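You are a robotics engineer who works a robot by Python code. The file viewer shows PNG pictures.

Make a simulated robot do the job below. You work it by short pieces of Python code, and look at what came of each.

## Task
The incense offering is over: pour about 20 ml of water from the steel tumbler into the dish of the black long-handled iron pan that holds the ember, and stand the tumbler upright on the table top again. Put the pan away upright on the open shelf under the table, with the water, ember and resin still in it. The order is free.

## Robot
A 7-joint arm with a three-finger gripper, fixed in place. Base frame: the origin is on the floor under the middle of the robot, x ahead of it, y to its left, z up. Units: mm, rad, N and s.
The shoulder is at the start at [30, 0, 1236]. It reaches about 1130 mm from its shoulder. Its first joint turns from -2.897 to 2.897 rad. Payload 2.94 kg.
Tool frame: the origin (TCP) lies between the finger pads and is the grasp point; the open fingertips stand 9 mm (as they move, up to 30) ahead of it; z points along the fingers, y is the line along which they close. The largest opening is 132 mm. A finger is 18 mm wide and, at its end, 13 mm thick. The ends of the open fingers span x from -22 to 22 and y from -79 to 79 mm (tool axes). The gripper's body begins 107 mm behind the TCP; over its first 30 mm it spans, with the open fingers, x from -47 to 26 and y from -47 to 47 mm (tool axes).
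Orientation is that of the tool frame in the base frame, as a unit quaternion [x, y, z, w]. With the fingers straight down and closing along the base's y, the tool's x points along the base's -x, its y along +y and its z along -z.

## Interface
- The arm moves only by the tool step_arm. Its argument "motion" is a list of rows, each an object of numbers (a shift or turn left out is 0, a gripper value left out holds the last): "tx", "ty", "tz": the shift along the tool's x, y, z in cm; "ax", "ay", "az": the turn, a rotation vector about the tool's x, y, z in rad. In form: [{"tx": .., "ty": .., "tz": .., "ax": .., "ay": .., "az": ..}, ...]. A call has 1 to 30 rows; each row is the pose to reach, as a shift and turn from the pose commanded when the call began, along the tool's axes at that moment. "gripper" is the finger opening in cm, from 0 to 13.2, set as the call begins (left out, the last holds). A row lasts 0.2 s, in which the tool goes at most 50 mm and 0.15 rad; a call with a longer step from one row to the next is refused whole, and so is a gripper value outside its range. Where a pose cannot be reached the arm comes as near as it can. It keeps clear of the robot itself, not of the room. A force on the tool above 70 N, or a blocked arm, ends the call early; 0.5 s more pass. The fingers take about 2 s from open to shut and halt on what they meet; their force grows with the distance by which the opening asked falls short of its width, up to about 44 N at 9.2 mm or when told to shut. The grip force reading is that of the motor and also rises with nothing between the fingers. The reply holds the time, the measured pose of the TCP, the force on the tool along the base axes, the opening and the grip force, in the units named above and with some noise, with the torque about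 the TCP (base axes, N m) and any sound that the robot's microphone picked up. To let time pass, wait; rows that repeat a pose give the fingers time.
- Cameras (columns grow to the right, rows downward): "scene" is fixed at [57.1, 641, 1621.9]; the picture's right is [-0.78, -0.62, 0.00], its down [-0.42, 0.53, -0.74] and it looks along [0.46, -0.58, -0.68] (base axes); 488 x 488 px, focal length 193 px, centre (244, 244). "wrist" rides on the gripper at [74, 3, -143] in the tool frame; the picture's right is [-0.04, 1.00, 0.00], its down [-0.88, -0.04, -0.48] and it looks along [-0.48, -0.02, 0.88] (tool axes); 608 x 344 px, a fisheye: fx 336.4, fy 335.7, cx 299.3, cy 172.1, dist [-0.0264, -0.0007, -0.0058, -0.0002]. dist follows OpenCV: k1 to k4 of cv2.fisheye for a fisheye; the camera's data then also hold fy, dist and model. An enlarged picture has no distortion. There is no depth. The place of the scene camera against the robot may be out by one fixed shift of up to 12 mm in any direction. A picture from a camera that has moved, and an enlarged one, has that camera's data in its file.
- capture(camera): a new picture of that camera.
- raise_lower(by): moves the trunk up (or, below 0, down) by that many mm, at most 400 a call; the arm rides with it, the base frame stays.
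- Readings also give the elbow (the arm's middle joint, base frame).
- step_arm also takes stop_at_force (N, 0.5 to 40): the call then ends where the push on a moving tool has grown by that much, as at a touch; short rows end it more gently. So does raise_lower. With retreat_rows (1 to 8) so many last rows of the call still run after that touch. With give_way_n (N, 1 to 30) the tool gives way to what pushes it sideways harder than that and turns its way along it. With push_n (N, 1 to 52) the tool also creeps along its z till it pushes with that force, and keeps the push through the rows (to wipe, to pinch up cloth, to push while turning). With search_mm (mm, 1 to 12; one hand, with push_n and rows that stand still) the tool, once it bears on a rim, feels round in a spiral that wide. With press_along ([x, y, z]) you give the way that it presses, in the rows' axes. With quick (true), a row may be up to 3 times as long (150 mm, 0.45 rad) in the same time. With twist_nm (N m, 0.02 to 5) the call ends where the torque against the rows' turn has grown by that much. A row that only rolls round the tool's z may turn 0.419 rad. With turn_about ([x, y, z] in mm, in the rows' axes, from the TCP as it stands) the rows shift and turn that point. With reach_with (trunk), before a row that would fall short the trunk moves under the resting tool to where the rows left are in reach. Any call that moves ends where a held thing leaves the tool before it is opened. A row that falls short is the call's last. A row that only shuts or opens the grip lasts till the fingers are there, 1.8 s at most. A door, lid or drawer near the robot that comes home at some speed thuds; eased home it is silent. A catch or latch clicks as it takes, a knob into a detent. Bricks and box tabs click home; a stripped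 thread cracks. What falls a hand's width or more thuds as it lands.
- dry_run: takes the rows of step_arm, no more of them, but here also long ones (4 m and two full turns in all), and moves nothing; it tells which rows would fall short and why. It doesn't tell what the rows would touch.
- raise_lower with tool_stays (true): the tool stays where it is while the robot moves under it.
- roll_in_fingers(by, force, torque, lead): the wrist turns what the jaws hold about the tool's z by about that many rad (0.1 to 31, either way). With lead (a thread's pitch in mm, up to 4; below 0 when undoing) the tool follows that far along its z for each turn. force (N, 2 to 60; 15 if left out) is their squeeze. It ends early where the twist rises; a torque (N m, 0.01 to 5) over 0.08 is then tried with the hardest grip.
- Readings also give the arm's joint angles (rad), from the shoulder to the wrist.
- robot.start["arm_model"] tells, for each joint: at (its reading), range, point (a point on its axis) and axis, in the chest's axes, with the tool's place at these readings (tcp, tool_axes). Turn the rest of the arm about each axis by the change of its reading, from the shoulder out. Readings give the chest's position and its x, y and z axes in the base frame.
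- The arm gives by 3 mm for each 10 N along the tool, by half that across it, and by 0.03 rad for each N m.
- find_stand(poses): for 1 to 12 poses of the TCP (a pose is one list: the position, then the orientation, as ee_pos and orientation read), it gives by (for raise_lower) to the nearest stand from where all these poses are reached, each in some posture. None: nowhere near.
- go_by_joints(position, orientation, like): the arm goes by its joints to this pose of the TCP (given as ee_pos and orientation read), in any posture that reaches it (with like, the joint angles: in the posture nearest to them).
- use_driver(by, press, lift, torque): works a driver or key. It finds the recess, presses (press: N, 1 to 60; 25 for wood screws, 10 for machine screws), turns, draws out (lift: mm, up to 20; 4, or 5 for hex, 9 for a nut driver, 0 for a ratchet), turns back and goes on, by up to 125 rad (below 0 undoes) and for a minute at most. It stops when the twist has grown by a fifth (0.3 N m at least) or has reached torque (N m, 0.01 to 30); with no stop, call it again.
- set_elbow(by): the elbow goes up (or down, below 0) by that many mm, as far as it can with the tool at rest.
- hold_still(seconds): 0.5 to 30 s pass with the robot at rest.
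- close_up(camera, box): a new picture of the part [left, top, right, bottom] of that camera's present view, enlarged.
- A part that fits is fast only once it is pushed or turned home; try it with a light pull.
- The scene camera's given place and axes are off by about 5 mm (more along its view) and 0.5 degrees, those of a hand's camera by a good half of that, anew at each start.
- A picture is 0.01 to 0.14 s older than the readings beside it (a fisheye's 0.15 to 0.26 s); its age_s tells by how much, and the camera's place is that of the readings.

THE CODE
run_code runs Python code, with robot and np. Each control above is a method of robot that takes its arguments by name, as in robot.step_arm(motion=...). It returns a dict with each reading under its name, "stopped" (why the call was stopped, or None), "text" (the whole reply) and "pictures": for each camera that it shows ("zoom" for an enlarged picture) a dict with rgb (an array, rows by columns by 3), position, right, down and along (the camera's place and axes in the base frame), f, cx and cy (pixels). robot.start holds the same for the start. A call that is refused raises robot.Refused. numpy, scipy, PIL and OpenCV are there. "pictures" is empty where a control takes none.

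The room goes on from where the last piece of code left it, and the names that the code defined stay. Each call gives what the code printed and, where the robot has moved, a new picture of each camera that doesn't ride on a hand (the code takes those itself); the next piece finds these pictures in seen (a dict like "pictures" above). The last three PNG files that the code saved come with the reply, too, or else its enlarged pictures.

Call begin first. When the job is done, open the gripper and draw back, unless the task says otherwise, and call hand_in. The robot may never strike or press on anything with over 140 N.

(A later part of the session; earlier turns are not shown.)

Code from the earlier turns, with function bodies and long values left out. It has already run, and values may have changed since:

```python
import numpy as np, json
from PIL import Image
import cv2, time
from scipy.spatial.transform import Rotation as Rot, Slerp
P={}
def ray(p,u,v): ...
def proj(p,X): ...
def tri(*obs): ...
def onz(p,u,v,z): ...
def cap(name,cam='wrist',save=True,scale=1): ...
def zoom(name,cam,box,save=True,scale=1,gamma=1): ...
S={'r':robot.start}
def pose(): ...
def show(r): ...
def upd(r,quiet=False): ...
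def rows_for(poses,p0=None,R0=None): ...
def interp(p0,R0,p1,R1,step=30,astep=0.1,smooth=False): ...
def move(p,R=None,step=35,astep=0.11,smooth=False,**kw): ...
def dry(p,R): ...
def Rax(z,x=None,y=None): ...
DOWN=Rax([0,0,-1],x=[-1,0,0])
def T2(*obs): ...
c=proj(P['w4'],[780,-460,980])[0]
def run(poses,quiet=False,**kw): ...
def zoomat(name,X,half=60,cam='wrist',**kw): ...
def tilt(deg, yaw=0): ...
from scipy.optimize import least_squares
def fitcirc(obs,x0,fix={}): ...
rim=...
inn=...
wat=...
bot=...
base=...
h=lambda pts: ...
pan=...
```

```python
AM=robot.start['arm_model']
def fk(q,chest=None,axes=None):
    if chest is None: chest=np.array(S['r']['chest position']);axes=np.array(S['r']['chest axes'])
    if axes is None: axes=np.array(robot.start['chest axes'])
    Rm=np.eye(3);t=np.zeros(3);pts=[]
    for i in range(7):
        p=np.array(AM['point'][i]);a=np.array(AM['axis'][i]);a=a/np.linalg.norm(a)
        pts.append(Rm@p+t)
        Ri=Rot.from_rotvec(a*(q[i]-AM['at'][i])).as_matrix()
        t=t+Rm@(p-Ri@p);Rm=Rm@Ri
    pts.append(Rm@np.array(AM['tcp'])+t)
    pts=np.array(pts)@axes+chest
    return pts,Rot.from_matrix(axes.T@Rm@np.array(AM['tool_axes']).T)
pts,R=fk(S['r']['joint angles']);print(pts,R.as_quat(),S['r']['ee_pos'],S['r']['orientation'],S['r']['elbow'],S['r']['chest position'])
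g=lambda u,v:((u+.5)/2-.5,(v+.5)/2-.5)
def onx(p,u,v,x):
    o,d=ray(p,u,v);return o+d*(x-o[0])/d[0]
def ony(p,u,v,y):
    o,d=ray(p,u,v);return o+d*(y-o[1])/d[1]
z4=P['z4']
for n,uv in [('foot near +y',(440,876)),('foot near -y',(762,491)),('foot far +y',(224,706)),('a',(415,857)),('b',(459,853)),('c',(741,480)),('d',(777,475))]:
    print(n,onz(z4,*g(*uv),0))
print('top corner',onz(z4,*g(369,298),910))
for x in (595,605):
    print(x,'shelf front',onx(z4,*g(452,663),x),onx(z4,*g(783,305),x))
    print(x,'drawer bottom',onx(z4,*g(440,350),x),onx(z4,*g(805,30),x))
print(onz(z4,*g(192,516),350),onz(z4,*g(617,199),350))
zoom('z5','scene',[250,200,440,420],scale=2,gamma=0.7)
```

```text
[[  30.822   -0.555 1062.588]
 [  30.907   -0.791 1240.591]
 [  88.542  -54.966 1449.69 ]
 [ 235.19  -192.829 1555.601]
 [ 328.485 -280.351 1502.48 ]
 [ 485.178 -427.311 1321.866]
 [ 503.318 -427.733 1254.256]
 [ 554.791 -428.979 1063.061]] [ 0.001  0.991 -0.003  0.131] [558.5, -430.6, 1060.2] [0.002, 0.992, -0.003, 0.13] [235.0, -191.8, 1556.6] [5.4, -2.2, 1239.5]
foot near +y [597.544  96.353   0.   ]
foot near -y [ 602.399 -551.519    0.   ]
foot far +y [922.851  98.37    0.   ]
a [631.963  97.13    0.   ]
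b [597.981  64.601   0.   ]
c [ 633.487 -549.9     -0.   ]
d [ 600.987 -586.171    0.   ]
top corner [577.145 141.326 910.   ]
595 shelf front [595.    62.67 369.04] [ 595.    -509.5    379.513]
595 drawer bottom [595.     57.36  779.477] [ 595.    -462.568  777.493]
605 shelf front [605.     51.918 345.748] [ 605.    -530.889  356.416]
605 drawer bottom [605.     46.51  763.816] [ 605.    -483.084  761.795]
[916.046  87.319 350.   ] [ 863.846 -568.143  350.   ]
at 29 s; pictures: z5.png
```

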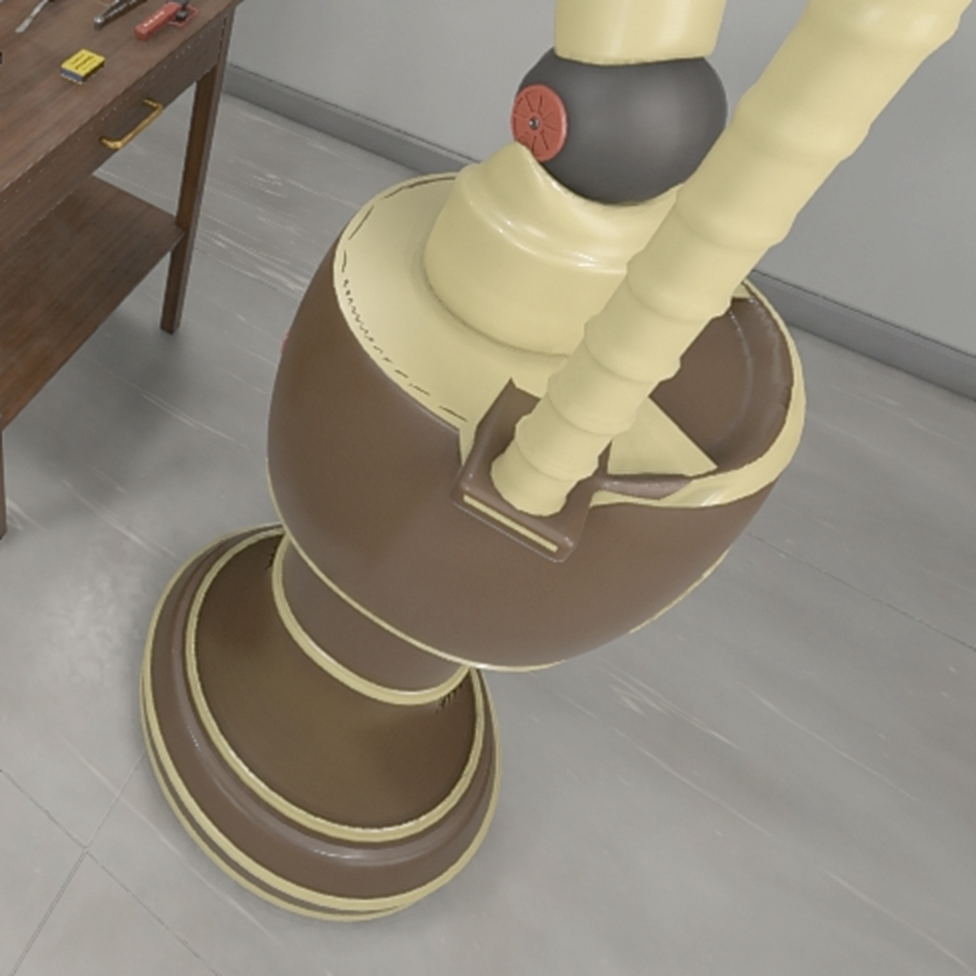

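```python
LO=np.array(AM['range'])[:,0];HI=np.array(AM['range'])[:,1]
CH0=np.array(robot.start['chest position']);AX0=np.array(robot.start['chest axes'])
def ik(p,R,dz,q0,q3=None):
    ch=CH0+[0,0,dz]
    def f(q):
        pts,Rr=fk(q,ch,AX0)
        e=[*(pts[-1]-p),*((Rr.inv()*R).as_rotvec()*300)]
        e.append((q[2]-q3)*100 if q3 is not None else (q[2]-q0[2])*0.5)
        return e
    s=least_squares(f,np.clip(q0,LO+1e-3,HI-1e-3),bounds=(LO,HI));return s.x,np.linalg.norm(s.fun[:6]),fk(s.x,ch,AX0)[0]
BOX={'top':([570,-600,885],[975,145,912]),'apron':([595,-585,765],[955,100,890]),'pull':([555,-300,800],[600,-160,860]),
     'legA':([595,62,0],[635,100,890]),'legB':([595,-588,0],[635,-548,890]),'shelf':([598,-580,330],[950,95,365])}
def clear(pts):
    best=(1e9,None)
    for i,rad in [(1,70),(2,65),(3,55),(4,52),(5,52)]:
        for s in np.linspace(0,1,15):
            X=pts[i]*(1-s)+pts[i+1]*s
            for n,(a,b) in BOX.items():
                d=np.linalg.norm(np.maximum(0,np.maximum(np.array(a)-X,X-np.array(b))))-rad
                if d<best[0]: best=(round(d),n,i)
    return best
for pitch in (20,35,50,60):
  for yaw,tcp in [(-90,[700,-230,415]),(-60,[720,-230,415]),(-40,[750,-230,415]),(60,[720,-230,415])]:
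    out=[]
    for q3 in (0.0,0.5,1.0):
        q,e,pts=ik(np.array(tcp),tilt(pitch,yaw),-300,np.array([.3,1.2,q3,.8,0.3*np.sign(yaw)*-1,.3,0]),q3)
        out.append((round(e),clear(pts),np.round(q[[1,3,4,5,6]],1).tolist()))
    print(pitch,yaw);[print('    ',o) for o in out]
```

```text
20 -90
     (0, (-52, 'top', 4), [1.3, 1.3, -0.7, 0.6, 2.0])
     (0, (-52, 'apron', 4), [1.1, 1.0, 2.5, -0.6, -1.2])
     (0, (-52, 'apron', 4), [1.0, 0.4, -0.5, 0.7, 1.8])
20 -60
     (0, (-52, 'apron', 4), [1.3, 1.4, -0.9, 0.3, 1.6])
     (0, (-52, 'apron', 4), [1.1, 1.1, -0.8, 0.4, 1.5])
     (0, (-48, 'apron', 4), [0.9, 0.6, -0.6, 0.5, 1.3])
20 -40
     (0, (-52, 'apron', 4), [1.3, 1.3, -0.7, 0.2, 1.1])
     (0, (-52, 'apron', 4), [1.1, 1.0, -0.6, 0.3, 1.0])
     (0, (-49, 'apron', 4), [0.9, 0.5, -0.4, 0.4, 0.8])
20 60
     (0, (-52, 'pull', 4), [1.4, 1.2, 0.6, 0.7, -2.0])
     (0, (-52, 'pull', 4), [1.2, 0.8, -2.6, -0.7, 1.2])
     (0, (-35, 'pull', 4), [1.1, 0.2, 0.5, 0.9, -1.8])
35 -90
     (0, (-54, 'top', 3), [1.4, 1.3, -1.1, 0.7, 2.4])
     (0, (-52, 'apron', 4), [1.2, 0.9, 2.1, -0.7, -0.9])
     (0, (-43, 'apron', 4), [1.0, 0.4, 2.3, -0.8, -1.0])
35 -60
     (0, (-52, 'apron', 4), [1.3, 1.5, -1.7, 0.5, 2.5])
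     (0, (-46, 'apron', 4), [1.1, 1.2, 1.5, -0.5, -0.8])
     (0, (-27, 'apron', 4), [0.9, 0.7, 1.8, -0.5, -1.1])
35 -40
     (0, (-45, 'apron', 4), [1.3, 1.5, -2.2, 0.3, 2.7])
     (0, (-37, 'apron', 4), [1.1, 1.2, 1.0, -0.3, -0.6])
     (0, (-19, 'apron', 4), [0.9, 0.7, -1.7, 0.3, 2.1])
35 60
     (0, (-42, 'pull', 4), [1.4, 1.1, 0.9, 0.8, -2.3])
     (0, (-32, 'pull', 4), [1.2, 0.7, -2.3, -0.9, 0.9])
     (0, (7, 'pull', 4), [1.2, 0.1, -2.4, -1.0, 1.1])
50 -90
     (0, (-52, 'apron', 4), [1.5, 1.2, -1.2, 0.9, 2.6])
     (0, (-47, 'apron', 4), [1.3, 0.8, 1.9, -1.0, -0.7])
     (0, (-15, 'apron', 4), [1.1, 0.3, 2.1, -1.0, -0.9])
50 -60
     (0, (-30, 'apron', 4), [1.4, 1.5, -2.0, 0.8, 2.8])
     (0, (-19, 'apron', 4), [1.2, 1.2, 1.2, -0.7, -0.4])
     (0, (5, 'apron', 4), [1.0, 0.7, 1.4, -0.7, -0.6])
50 -40
     (0, (-15, 'top', 3), [1.4, 1.6, 0.6, -0.7, -0.2])
     (0, (-3, 'apron', 4), [1.1, 1.2, 0.7, -0.7, -0.2])
     (0, (18, 'apron', 4), [0.9, 0.8, 0.8, -0.6, -0.4])
50 60
     (0, (7, 'pull', 4), [1.5, 1.0, 1.1, 1.1, -2.4])
     (0, (19, 'pull', 4), [1.4, 0.6, -2.1, -1.1, 0.8])
     (6, (54, 'pull', 4), [1.3, 0.0, -2.2, -1.2, 1.0])
60 -90
     (0, (-49, 'apron', 4), [1.6, 1.1, -1.3, 1.1, 2.6])
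     (0, (-31, 'apron', 4), [1.4, 0.7, 1.9, -1.1, -0.6])
     (0, (8, 'legA', 4), [1.3, 0.1, 2.0, -1.2, -0.8])
60 -60
     (0, (-16, 'apron', 4), [1.5, 1.5, -2.0, 0.9, 2.9])
     (0, (-2, 'apron', 4), [1.2, 1.1, 1.2, -0.9, -0.3])
     (0, (25, 'apron', 4), [1.0, 0.7, 1.3, -0.9, -0.4])
60 -40
     (0, (1, 'apron', 4), [1.4, 1.6, 0.6, -0.9, -0.1])
     (0, (13, 'apron', 4), [1.2, 1.2, 0.6, -0.9, -0.1])
     (0, (39, 'apron', 4), [1.0, 0.8, 0.7, -0.8, -0.2])
60 60
     (0, (36, 'pull', 3), [1.6, 0.9, 1.2, 1.2, -2.5])
     (0, (56, 'pull', 3), [1.5, 0.4, -2.0, -1.3, 0.8])
     (13, (75, 'legB', 4), [1.4, 0.0, -2.0, -1.3, 0.9])
at 29 s; pictures: none, as the robot has not moved
```

```python
def side(h,camright=True,pitch=0):
    h=np.radians(h);z=np.array([np.cos(h),np.sin(h),0]);x=np.array([np.sin(h),-np.cos(h),0])*(1 if camright else -1)
    R=Rax(z,x=x)
    return Rot.from_rotvec(np.array([-np.sin(h),np.cos(h),0])*np.radians(pitch))*R
for cr in (True,False):
  for nm,p,h,dz in [('pick',[830,22,962],-47,0),('pick',[830,22,962],-47,-100),('out',[470,-400,962],-20,-200),('low',[470,-400,470],-20,-300),('shelf',[700,-300,415],0,-300)]:
    best=[]
    for q5 in (-1.5,0,1.5):
      for q6 in (-1,1):
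        q,e,pts=ik(np.array(p),side(h,cr),dz,np.array([.3,.6,.6,1.2,q5,q6,0]))
        if e<2: best.append(np.round(q,1).tolist())
    print(cr,nm,dz,best[:6])
move([600,-300,1180],tilt(30),quiet=True)
dry([650,50,1150],side(-47,True));dry([650,50,1150],side(-47,False))
```

```text
True pick 0 [[-0.3, 1.0, 0.6, 1.0, 1.2, -1.4, -2.1], [-0.3, 1.0, 0.6, 1.0, -1.9, 1.4, 1.1], [-0.3, 1.0, 0.6, 1.0, 1.2, -1.4, -2.1], [-0.3, 1.0, 0.6, 1.0, -1.9, 1.4, 1.1], [-0.3, 1.0, 0.6, 1.0, 1.2, -1.4, -2.1]]
True pick -100 [[-0.3, 0.8, 0.6, 1.1, 1.2, -1.3, -2.1], [-0.3, 0.8, 0.6, 1.1, -1.9, 1.3, 1.0], [-0.3, 0.8, 0.6, 1.1, 1.2, -1.3, -2.1], [-0.3, 0.8, 0.6, 1.1, -1.9, 1.3, 1.0], [-0.3, 0.8, 0.6, 1.1, 1.2, -1.3, -2.1]]
True out -200 [[1.0, 0.3, 0.6, 2.1, -0.7, -1.5, -1.5], [1.0, 0.3, 0.6, 2.1, -0.7, -1.5, -1.5], [1.0, 0.3, 0.6, 2.1, -0.7, -1.5, -1.5], [1.0, 0.3, 0.6, 2.1, -0.7, -1.5, -1.5], [1.0, 0.3, 0.6, 2.1, 2.5, 1.5, 1.7]]
True low -300 [[1.0, 1.3, 0.6, 1.5, -0.7, -1.7, -1.7], [1.0, 1.3, 0.6, 1.5, -0.7, -1.7, -1.7], [1.0, 1.3, 0.6, 1.5, -0.7, -1.7, -1.7], [1.0, 1.3, 0.6, 1.5, -0.7, -1.7, -1.7], [1.0, 1.3, 0.6, 1.5, 2.5, 1.7, 1.4]]
True shelf -300 [[0.6, 1.5, 0.6, 0.9, -0.6, -1.5, -1.5], [0.6, 1.5, 0.6, 0.9, -0.6, -1.5, -1.5], [0.6, 1.5, 0.6, 0.9, -0.6, -1.5, -1.5], [0.6, 1.5, 0.6, 0.9, -0.6, -1.5, -1.5], [0.6, 1.5, 0.6, 0.9, 2.5, 1.5, 1.7]]
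False pick 0 [[-0.3, 1.0, 0.6, 1.0, 1.2, -1.4, 1.1], [-0.3, 1.0, 0.6, 1.0, -1.9, 1.4, -2.1], [-0.3, 1.0, 0.6, 1.0, 1.2, -1.4, 1.1], [-0.3, 1.0, 0.6, 1.0, 1.2, -1.4, 1.1], [-0.3, 1.0, 0.6, 1.0, 1.2, -1.4, 1.1], [-0.3, 1.0, 0.6, 1.0, 1.2, -1.4, 1.1]]
False pick -100 [[-0.3, 0.8, 0.6, 1.1, 1.2, -1.3, 1.0], [-0.3, 0.8, 0.6, 1.1, -1.9, 1.3, -2.1], [-0.3, 0.8, 0.6, 1.1, 1.2, -1.3, 1.0], [-0.3, 0.8, 0.6, 1.1, 1.2, -1.3, 1.0], [-0.3, 0.8, 0.6, 1.1, 1.2, -1.3, 1.0], [-0.3, 0.8, 0.6, 1.1, 1.2, -1.3, 1.0]]
False out -200 [[1.0, 0.3, 0.6, 2.1, -0.7, -1.5, 1.7], [1.0, 0.3, 0.6, 2.1, -0.7, -1.5, 1.7], [1.0, 0.3, 0.6, 2.1, 2.5, 1.5, -1.5], [1.0, 0.3, 0.6, 2.1, -0.7, -1.5, 1.7], [1.0, 0.3, 0.6, 2.1, 2.5, 1.5, -1.5]]
False low -300 [[1.0, 1.3, 0.6, 1.5, -0.7, -1.7, 1.4], [1.0, 1.3, 0.6, 1.5, -0.7, -1.7, 1.4], [1.0, 1.3, 0.6, 1.5, 2.5, 1.7, -1.7], [1.0, 1.3, 0.6, 1.5, -0.7, -1.7, 1.4], [1.0, 1.3, 0.6, 1.5, 2.5, 1.7, -1.7]]
False shelf -300 [[0.6, 1.5, 0.6, 0.9, -0.6, -1.5, 1.7], [0.6, 1.5, 0.6, 0.9, -0.6, -1.5, 1.7], [0.6, 1.5, 0.6, 0.9, 2.5, 1.5, -1.5], [0.6, 1.5, 0.6, 0.9, -0.6, -1.5, 1.7], [0.6, 1.5, 0.6, 0.9, 2.5, 1.5, -1.5]]
every row is in reach
would fall short: row 1 (row 1: joint 3, 5 at its end (1 is at the shoulder); short by 190.0 mm and 1.222 rad; another posture of the arm reaches the last pose; with reach_with the robot looks for a place from which the rows are in reach)
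at 31 s; pictures: scene
```

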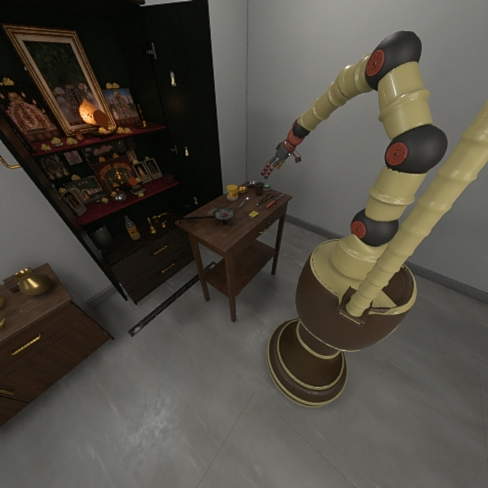

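```python
def dz_now(): return S['r']['chest position'][2]-CH0[2]
def goj(p,R,like):
    r=robot.go_by_joints(position=[float(a) for a in p],orientation=[float(a) for a in R.as_quat()],like=[float(a) for a in like]);return upd(r)
def grip(cm,n=8,quiet=False):
    r=robot.step_arm(motion=[{}]*n,gripper=cm);return upd(r,quiet)
q,e,pts=ik(np.array([620,120,1200]),side(-47,True),dz_now(),np.array([-.4,.5,.6,1.3,1.1,-1.2,-2.]));print(q,e,pts)
goj([620,120,1200],side(-47,True),q)
r=grip(3.5,10)
p0,R0=pose()
zoomat('h1',p0+R0.apply([0,0,-110]),50,cam='scene',gamma=0.7,scale=2)
cap('h1w',scale=2)
```

```text
[-0.661  0.356  0.6    1.696  1.491 -1.528 -2.058] 6.132262681675782e-13 [[  30.264   -0.211 1062.307]
 [  30.241   -0.265 1240.31 ]
 [  91.785   47.616 1449.83 ]
 [ 255.039  174.347 1544.801]
 [ 333.063  235.001 1447.741]
 [ 437.175  315.966 1199.991]
 [ 484.907  264.762 1199.958]
 [ 620.     120.    1200.   ]]
t 36.7 pos [621.2, 120.1, 1200.6] q [-0.26, 0.658, -0.657, 0.259] F [0.5, -0.1, -0.2] T [0.0, -0.03, 0.01] open 131.8 gf 0.1 stopped None
   j [-0.66, 0.363, 0.55, 1.747, 1.491, -1.527, -2.047] elbow [251.8, 172.4, 1548.0] trunk [-304.0, 236.0]
t 40.3 pos [621.1, 120.2, 1200.6] q [-0.26, 0.658, -0.657, 0.259] F [-0.2, 0.7, 0.2] T [0.0, -0.05, -0.02] open 34.5 gf 0.0 stopped None
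   j [-0.66, 0.363, 0.55, 1.747, 1.491, -1.529, -2.047] elbow [251.8, 172.4, 1548.0] trunk [-304.0, 236.0]
    ['mean force: [0.21, -0.13, 0.03]', "joints allow a turn about the tool's z of: [5.411, -0.873]"]
at 40 s; pictures: scene, h1.png, h1w.png
```

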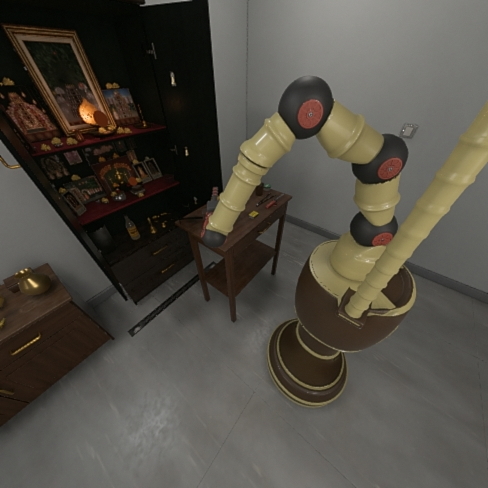

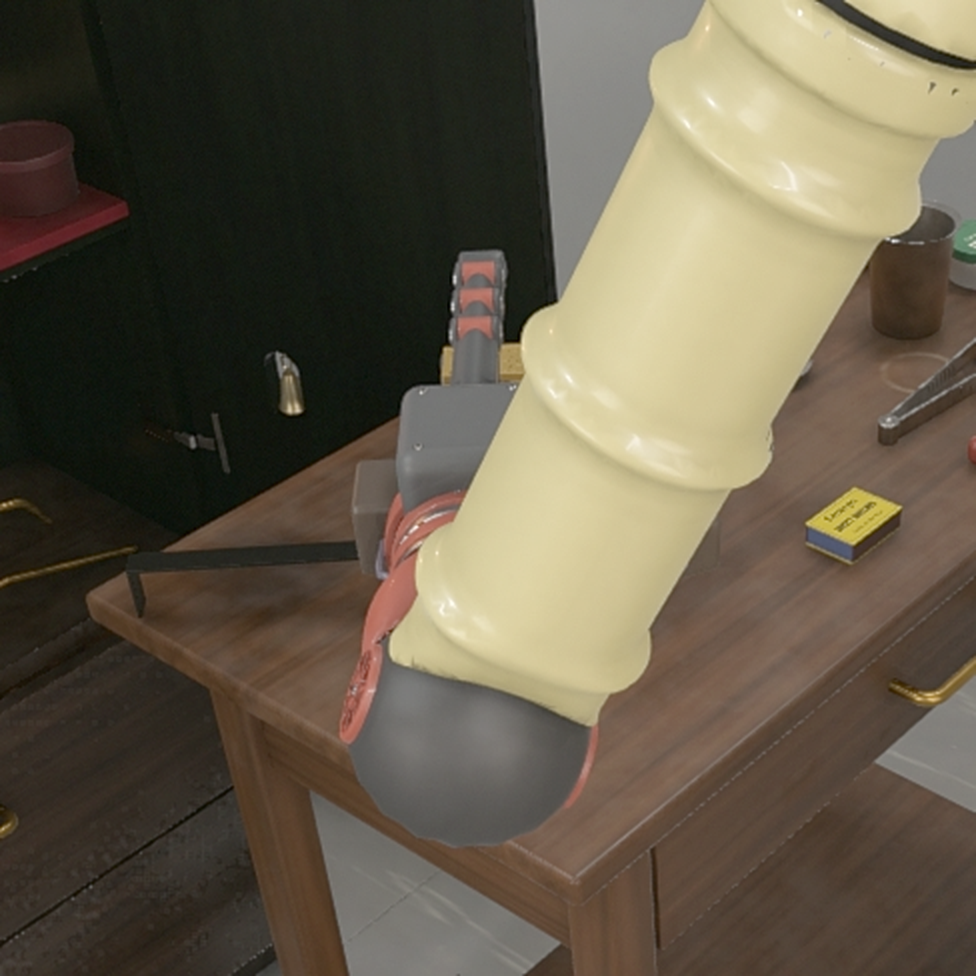

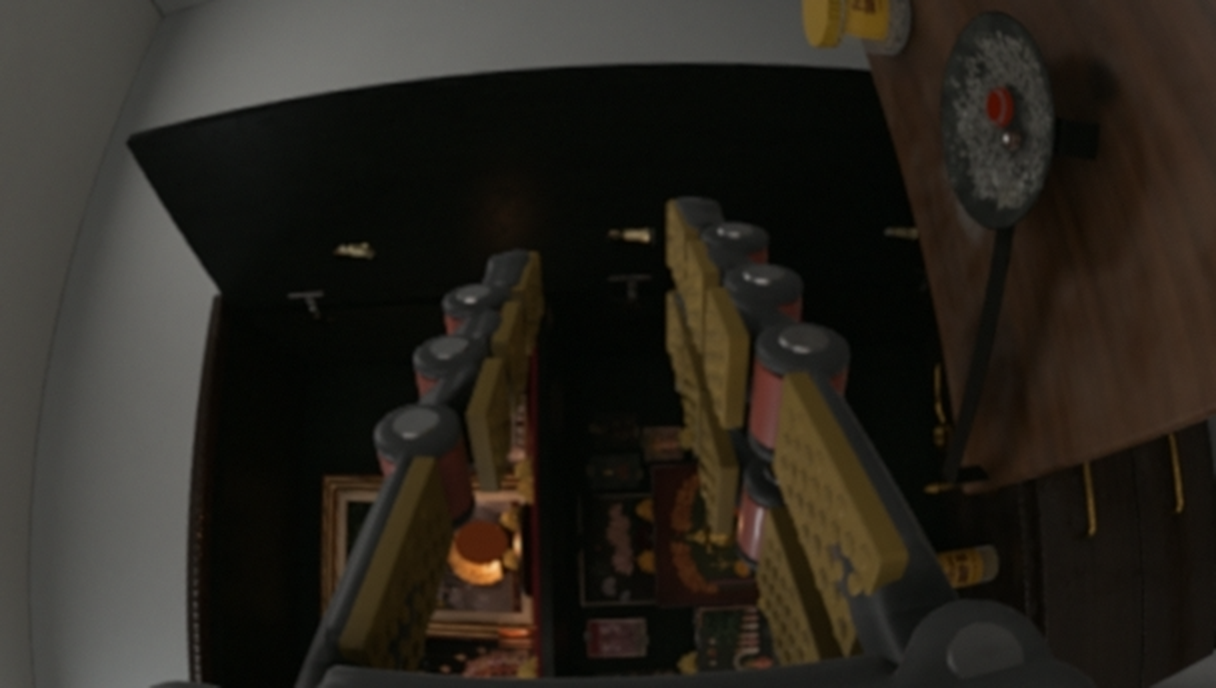

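```python
zoomat('pz1',[752,-53,960],70,gamma=0.6,scale=1)
Rv=side(40,True);Rv=Rot.from_rotvec(Rv.apply([0,0,1])*np.radians(30))*Rv
print(Rv.as_matrix())
r=dry([620,250,1250],Rv)
if 'every row' in r['text']:
    move([620,250,1250],Rv)
    p0,R0=pose()
    zoomat('h2',p0+R0.apply([0,0,-120]),50,cam='scene',gamma=0.7,scale=2)
```

```text
[[ 0.557 -0.321  0.766]
 [-0.663  0.383  0.643]
 [-0.5   -0.866 -0.   ]]
every row is in reach
t 43.8 pos [618.1, 251.2, 1249.7] q [-0.543, 0.455, -0.125, 0.695] F [0.4, -0.3, -0.1] T [-0.01, 0.0, 0.04] open 34.5 gf 0.1 stopped None
   j [-0.201, -0.003, 0.688, 2.021, -0.536, -1.189, -0.834] elbow [201.6, 36.0, 1610.1] trunk [-304.0, 236.0]
    ["joints allow a turn about the tool's z of: [3.84, -2.269]"]
at 44 s; pictures: scene, pz1.png, h2.png
```

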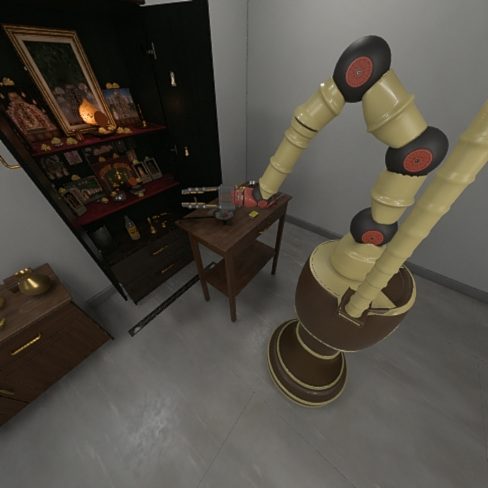

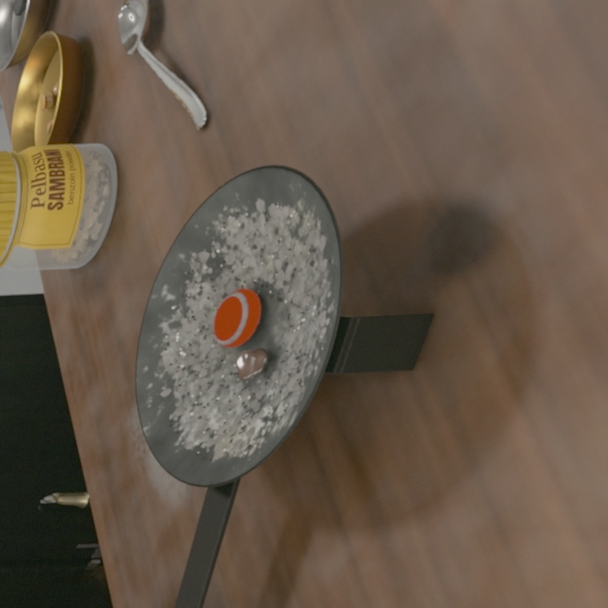

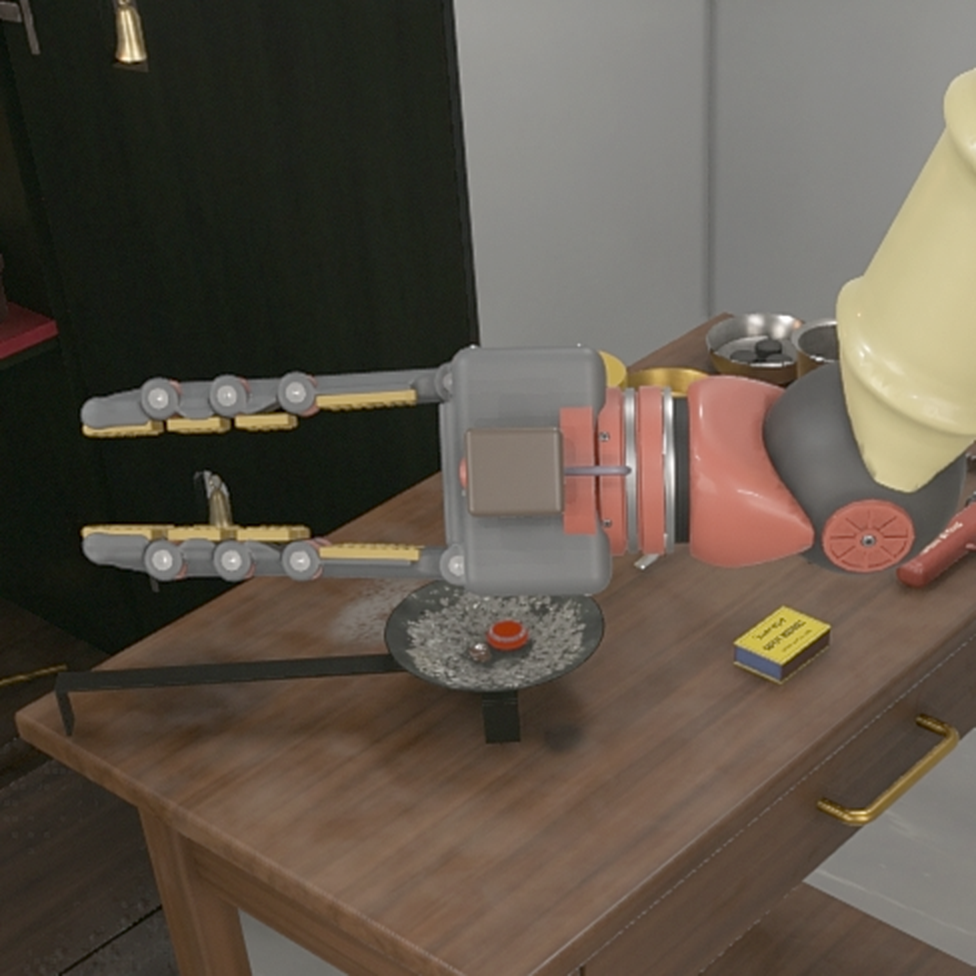

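```python
p0,R0=pose()
def intool(p,u,v,x):
    o,d=ray(p,u,v);o=R0.inv().apply(o-p0);d=R0.inv().apply(d);return o+d*(x-o[0])/d[0]
for n,uv,x in [('tip top',(84,432),-9),('tip bot',(82,530),-22),('pad1 end',(160,430),-9),('pad2',(229,428),-9),('pad3 end',(297,425),-9),('knuckle top',(296,372),-9),('knuckle bot',(300,581),-22),('body',(470,347),-15),('body',(470,596),-15),('body',(598,350),-15),('body',(605,590),-15),('ring',(650,388),0),('ring',(650,555),0),('red',(720,376),0),('red',(730,567),0),('wrist',(868,540),-30)]:
    print(n,intool(P['h2'],*g(*uv),x))
move([620,120,1200],side(-47,True),quiet=True)
r=dry([720,220,1040],side(-47,True))
move([720,220,1040],side(-47,True))
cap('ps1',scale=2)
zoomat('ps1z',[790,-15,950],110,gamma=0.6,scale=2)
```

```text
tip top [ -9.    -23.297  32.52 ]
tip bot [-22.     13.087  32.656]
pad1 end [ -9.    -23.604   3.621]
pad2 [ -9.    -23.951 -22.651]
pad3 end [ -9.    -24.673 -48.591]
knuckle top [ -9.    -44.128 -49.415]
knuckle bot [-22.     33.467 -48.494]
body [ -15.     -51.84  -116.278]
body [ -15.      40.543 -112.447]
body [ -15.     -50.078 -164.395]
body [ -15.      39.122 -164.755]
ring [   0.     -36.819 -183.749]
ring [   0.      26.53  -182.468]
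red [   0.     -40.889 -210.876]
red [   0.      31.695 -213.962]
wrist [ -30.      21.421 -265.098]
every row is in reach
t 49.1 pos [720.3, 221.1, 1039.1] q [-0.259, 0.658, -0.658, 0.26] F [0.3, -0.1, 0.5] T [0.02, 0.02, -0.03] open 34.5 gf 0.0 stopped None
   j [-0.689, 0.904, 0.48, 1.216, 1.52, -1.539, -2.105] elbow [344.7, 256.8, 1380.0] trunk [-304.0, 236.0]
    ["joints allow a turn about the tool's z of: [5.411, -0.873]"]
at 49 s; pictures: scene, ps1.png, ps1z.png
```

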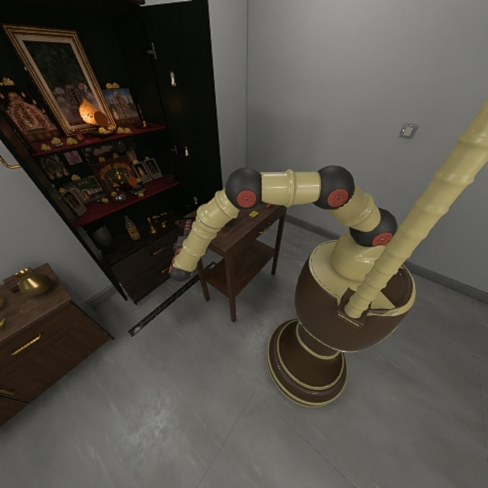

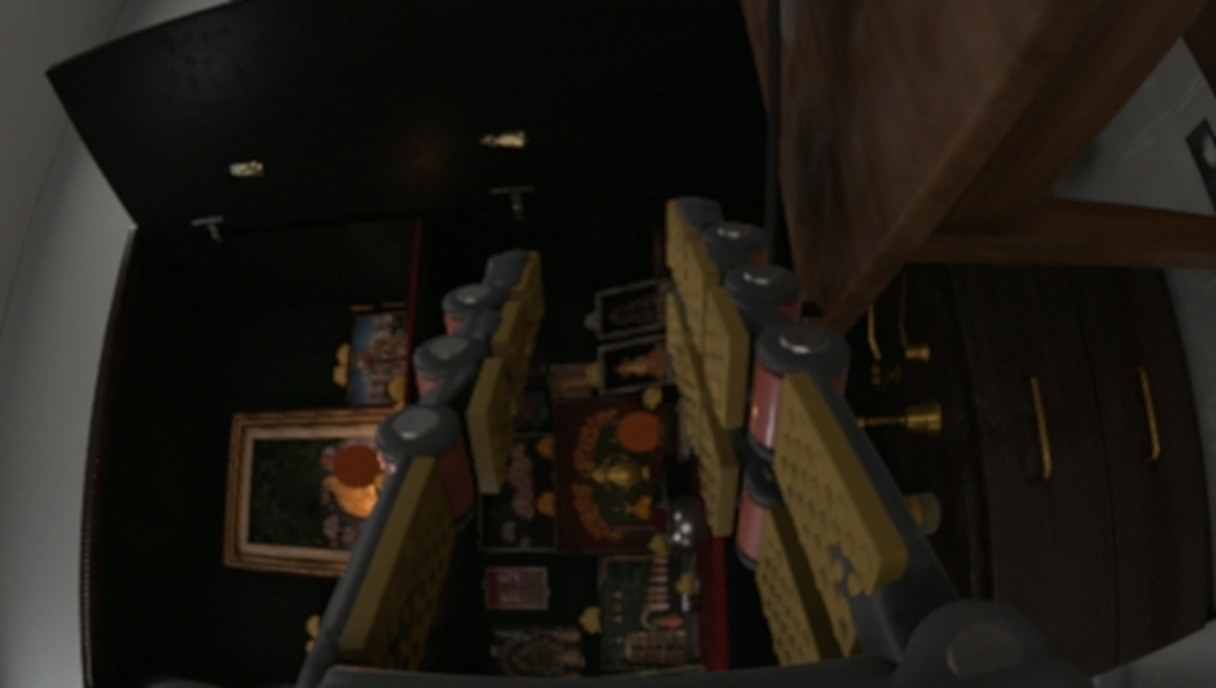

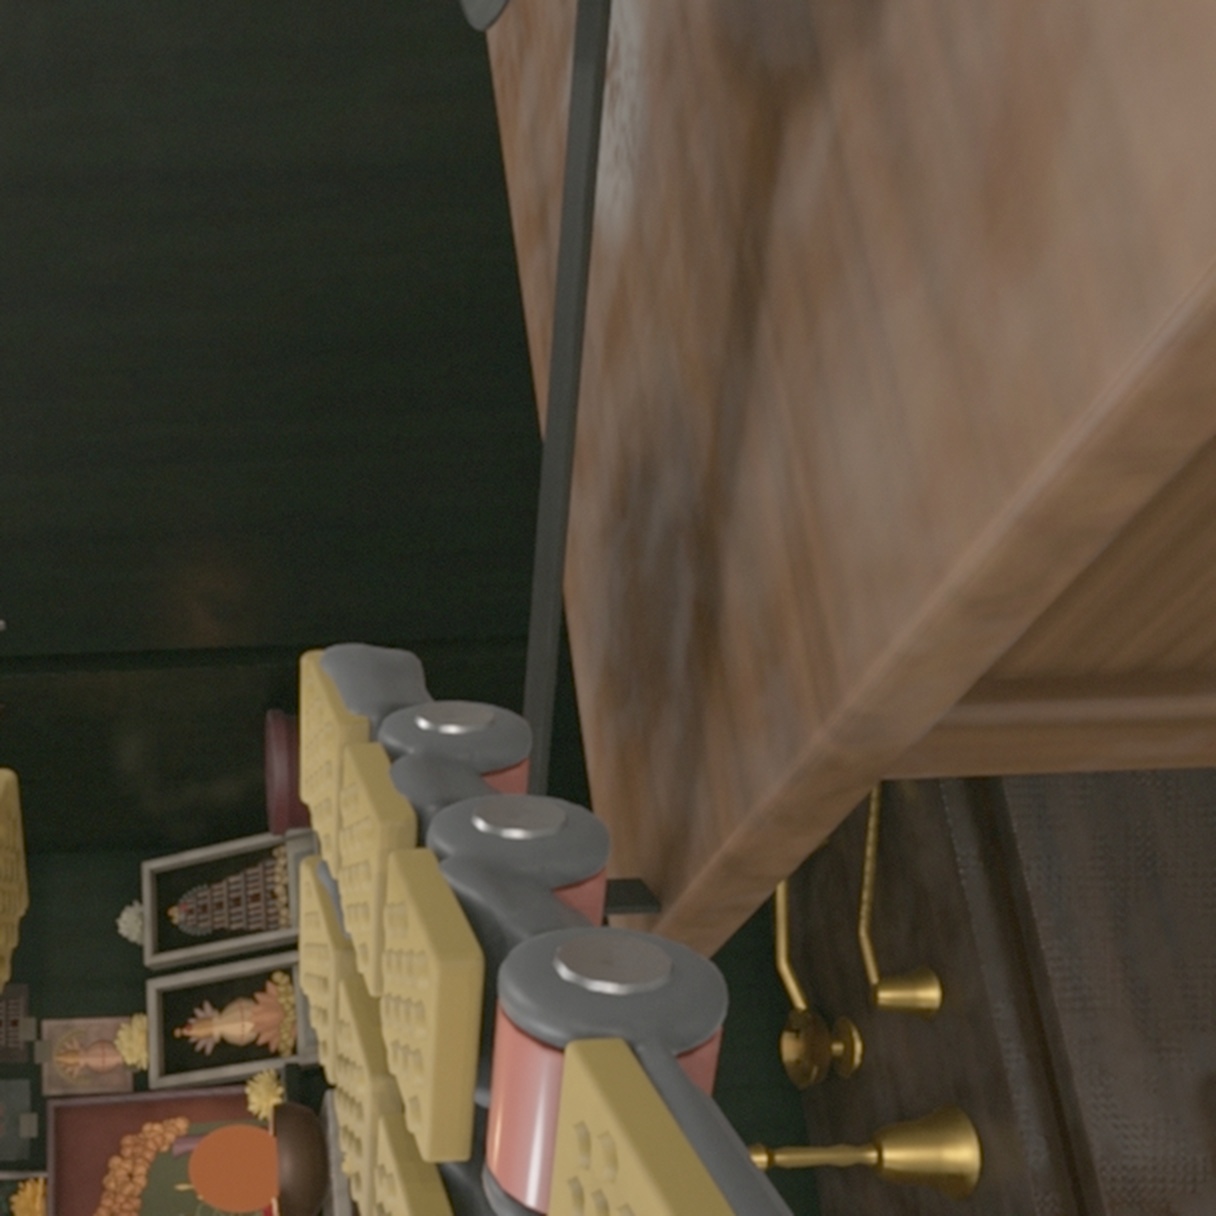

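```python
Rp=side(-75,True)
move([600,170,1010],Rp)
zoomat('ps2z',[760,-45,950],100,gamma=0.6,scale=2)
Rp=side(-90,True)
move([790,250,1000],Rp)
cap('ps3',scale=1)
zoomat('ps3z',[850,40,945],150,gamma=0.6,scale=2)
```

```text
t 50.6 pos [602.1, 170.6, 1013.0] q [-0.095, 0.701, -0.7, 0.094] F [-0.3, -0.4, 0.6] T [-0.01, 0.0, -0.01] open 34.5 gf 0.1 stopped None
   j [-0.709, 0.958, 0.48, 1.18, 1.96, -1.78, -2.049] elbow [341.3, 268.3, 1356.2] trunk [-304.0, 236.0]
    ["joints allow a turn about the tool's z of: [5.411, -0.873]"]
t 52.1 pos [718.9, 217.2, 1004.7] q [-0.035, 0.708, -0.704, 0.034] F [-0.1, 0.3, -0.3] T [0.01, 0.05, -0.02] open 34.5 gf 0.0 stopped None
   j [-0.63, 1.466, 0.058, 0.642, 1.899, -2.0, -2.468] elbow [392.9, 264.3, 1211.5] trunk [-304.0, 236.0]
    ['out of reach, approached as far as the arm can: row 4 (row 4: joint 6 at its end (1 is at the shoulder); short by 10.0 mm and 0.017 rad)', "joints allow a turn about the tool's z of: [5.411, -0.349]"]
at 52 s; pictures: scene, ps2z.png, ps3.png, ps3z.png
```

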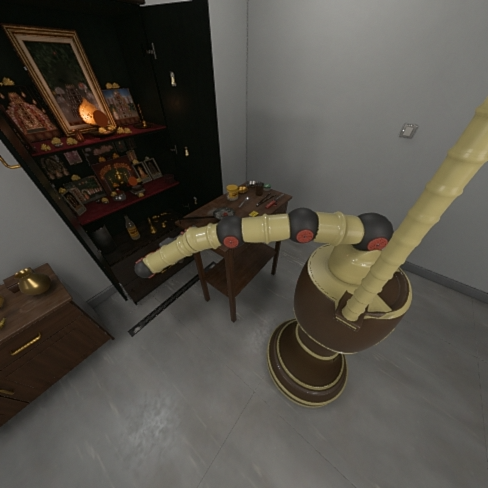

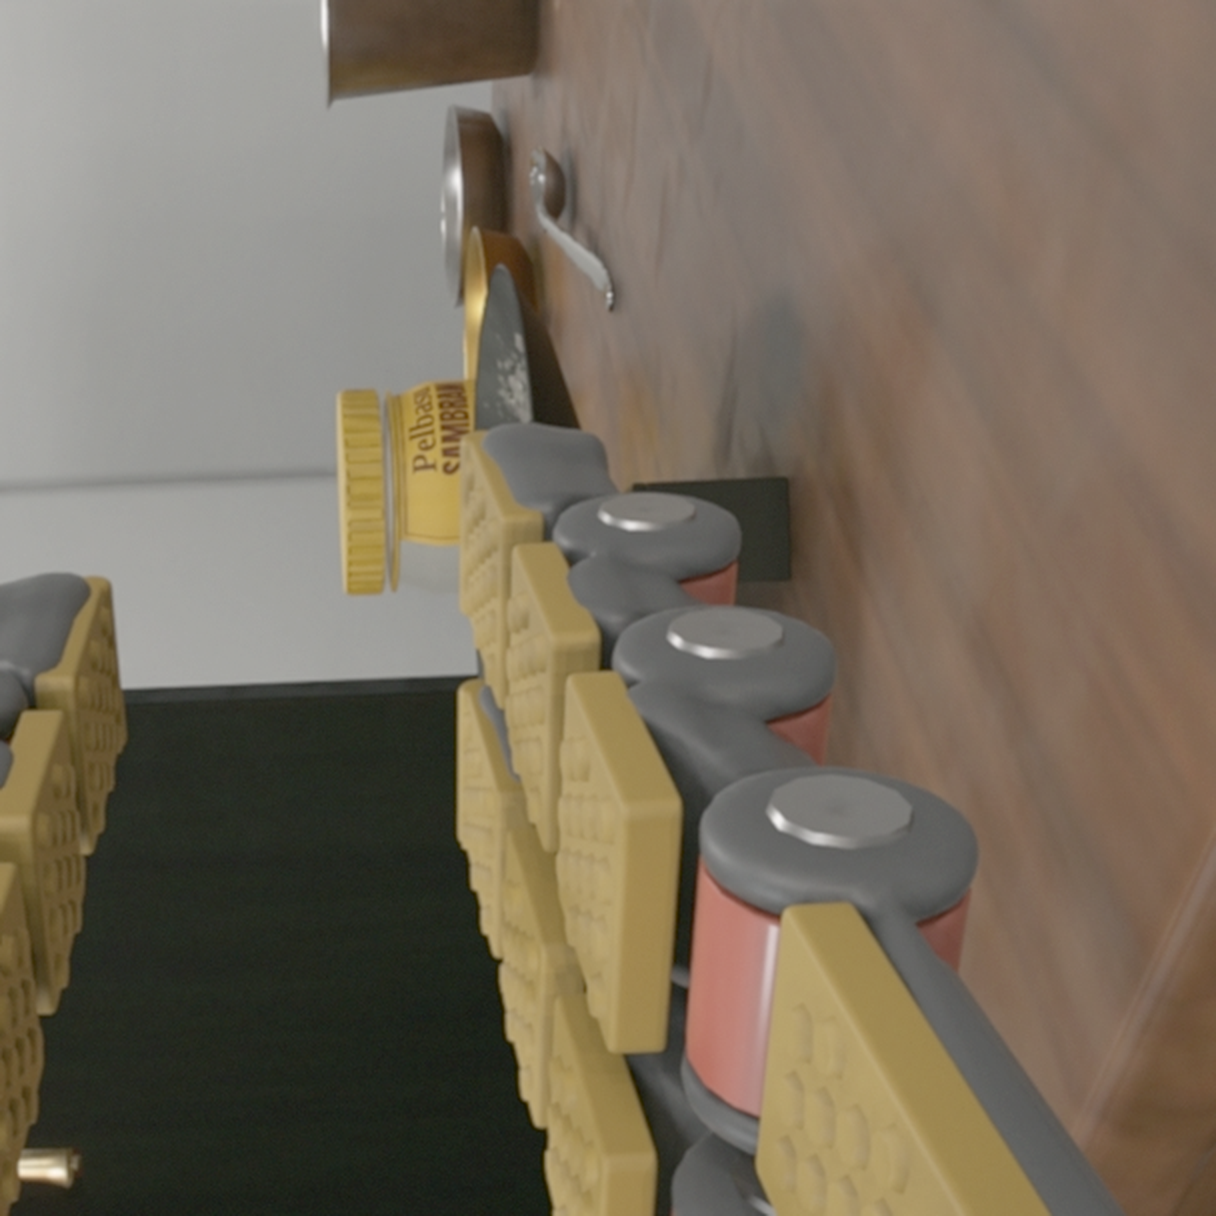

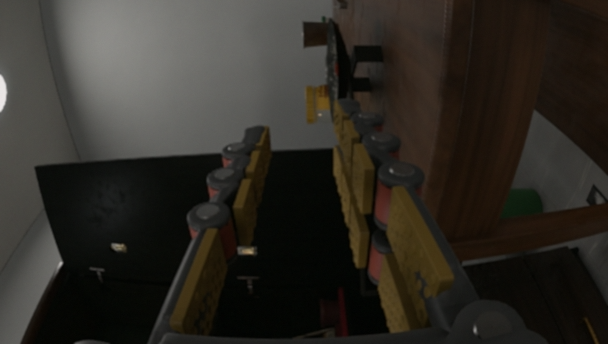

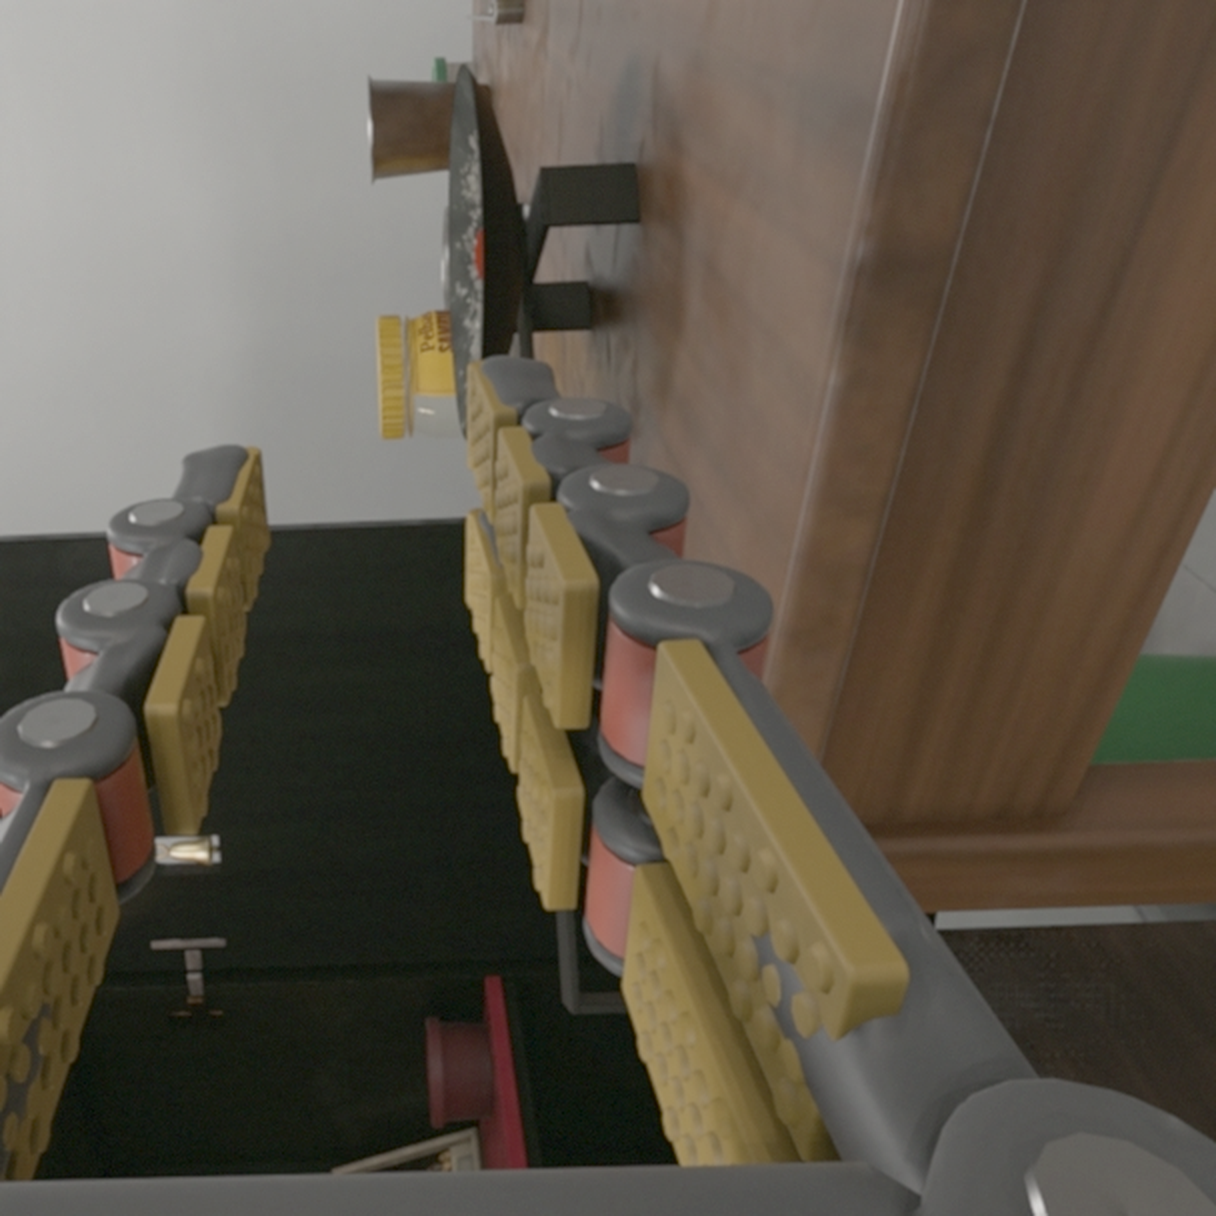

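```python
def O(n,u,v,s=2): return (P[n],(u+.5)/s-.5,(v+.5)/s-.5)
print('leg bot a',tri(O('ps3z',636,163),O('pz1',434,314,1),O('ps2z',789,477)))
print('leg bot b',tri(O('ps3z',640,221),O('pz1',414,370,1),O('ps2z',790,579)))
A=tri(O('ps3z',636,163),O('pz1',434,314,1),O('ps2z',789,477))[0]
o,d=ray(*O('ps3z',541,168));s=((A-o)[:2]@d[:2])/(d[:2]@d[:2]);print('leg top',o+s*d)
print('far leg bottom',onz(*O('ps3z',588,282),909),onz(*O('ps3z',590,329),909))
print('foot bot',tri(O('ps1z',640,879),O('w2z',1061,929)))
print('foot top near',tri(O('w2z',1085,996),O('ps3z',575,1013)))
def plane(p,a,b):
    o,d1=ray(*O(p[0],*a,p[1]));_,d2=ray(*O(p[0],*b,p[1]));n=np.cross(d1,d2);n/=np.linalg.norm(n);return o,n
# handle's far top edge
pl=[plane(('w2z',2),(598,666),(1044,1024)),plane(('w3z',1),(262,199),(489,424)),plane(('ps1z',2),(579,0),(524,700)),plane(('pz1',1),(207,488),(176,606))]
def line(pl,xs):
    for x in xs:
        Am=np.array([n[1:] for o,n in pl]);b=np.array([n@o-n[0]*x for o,n in pl]);s=np.linalg.lstsq(Am,b,rcond=None)[0];print(x,s,Am@s-b)
line(pl,[800,850,900,950])
pl=[plane(('w2z',2),(632,619),(1085,996)),plane(('w3z',1),(286,172),(496,383)),plane(('ps1z',2),(606,0),(550,700)),plane(('pz1',1),(235,482),(200,606))]
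line(pl,[800,850,900,950])
pan=fitcirc({'w2z':h([(126,440),(350,229),(652,515),(430,733),(190,300),(560,322),(600,662)]),
 'w3z':[(315,70),(165,234),(1,50),(262,198),(50,175)],
 'pz1':[(275,166),(341,262),(135,385),(205,486),(190,218),(290,437)]},[750,-55,970,70]);print('pan',pan)
def overlay(n,curves,s=2,gamma=0.6,out=None):
    im=(255*(P[n]['rgb']/255.)**gamma).astype(np.uint8);im=cv2.resize(im,None,fx=s,fy=s,interpolation=cv2.INTER_CUBIC)
    for c in curves:
        uv=(proj(P[n],c)+.5)*s-.5
        for a in uv:
            if np.all(np.abs(a)<5000): cv2.circle(im,(int(round(a[0])),int(round(a[1]))),1,(0,255,0),-1)
    Image.fromarray(im).save(out or n+'_o.png')
def circ(c,n=90):
    t=np.linspace(0,2*np.pi,n);return np.stack([c[0]+c[3]*np.cos(t),c[1]+c[3]*np.sin(t),c[2]+0*t],1)
overlay('ps3z',[circ(pan[0]),circ(rim[0])])
```

```text
leg bot a (array([714.327, -32.136, 905.642]), array([3.673, 2.827, 5.532]))
leg bot b (array([729.438, -16.672, 906.156]), array([3.896, 2.81 , 5.466]))
leg top [718.025 -31.314 938.932]
far leg bottom [774.482 -80.713 909.   ] [790.424 -69.659 909.   ]
foot bot (array([935.79 , 135.145, 914.936]), array([4.139, 4.139]))
foot top near (array([945.691, 141.067, 942.345]), array([1.482, 1.482]))
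800 [-21.016 942.177] [-2.756  1.878  0.008  1.144]
850 [ 27.42  941.942] [-2.928  1.8   -0.434  1.763]
900 [ 75.856 941.706] [-3.101  1.722 -0.877  2.381]
950 [124.292 941.471] [-3.273  1.644 -1.32   3.   ]
800 [  3.727 941.046] [-2.437  1.658 -0.092  1.127]
850 [ 52.574 940.837] [-3.076  2.084 -0.135  1.446]
900 [101.42  940.627] [-3.715  2.51  -0.179  1.765]
950 [150.267 940.418] [-4.354  2.936 -0.222  2.084]
Traceback (most recent call last):
  File "code15", line 20, in <module>
    pan=fitcirc({'w2z':h([(126,440),(350,229),(652,515),(430,733),(190,300),(560,322),(600,662)]),
                       ~^^^^^^^^^^^^^^^^^^^^^^^^^^^^^^^^^^^^^^^^^^^^^^^^^^^^^^^^^^^^^^^^^^^^^^^^^
TypeError: 'int' object is not callable
at 52 s; pictures: none, as the robot has not moved
```

```python
CAMP=np.array([74,3,-143.])
# camera frame of the full wrist picture for each stored zoom: zooms keep the camera's axes
def corr(p,x):
    q=dict(p);B=np.stack([p['right'],p['down'],p['along']],1)
    B2=B@Rot.from_rotvec(x[3:]).as_matrix()
    q['position']=np.array(p['position'])+B@x[:3];q['right'],q['down'],q['along']=B2.T;return q
print(P['w2']['along'],P['w2z']['along'],P['w2z']['cx'],P['w2z']['cy'],P['w2z']['f'])
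print(P['ps3']['along'],P['ps3z']['along'])
```

```text
[ 0.474 -0.021 -0.88 ] [ 0.474 -0.021 -0.88 ] 391.3 359.9 651.4
[ 0.558 -0.829  0.016] [ 0.558 -0.829  0.016]
at 52 s; pictures: none, as the robot has not moved
```

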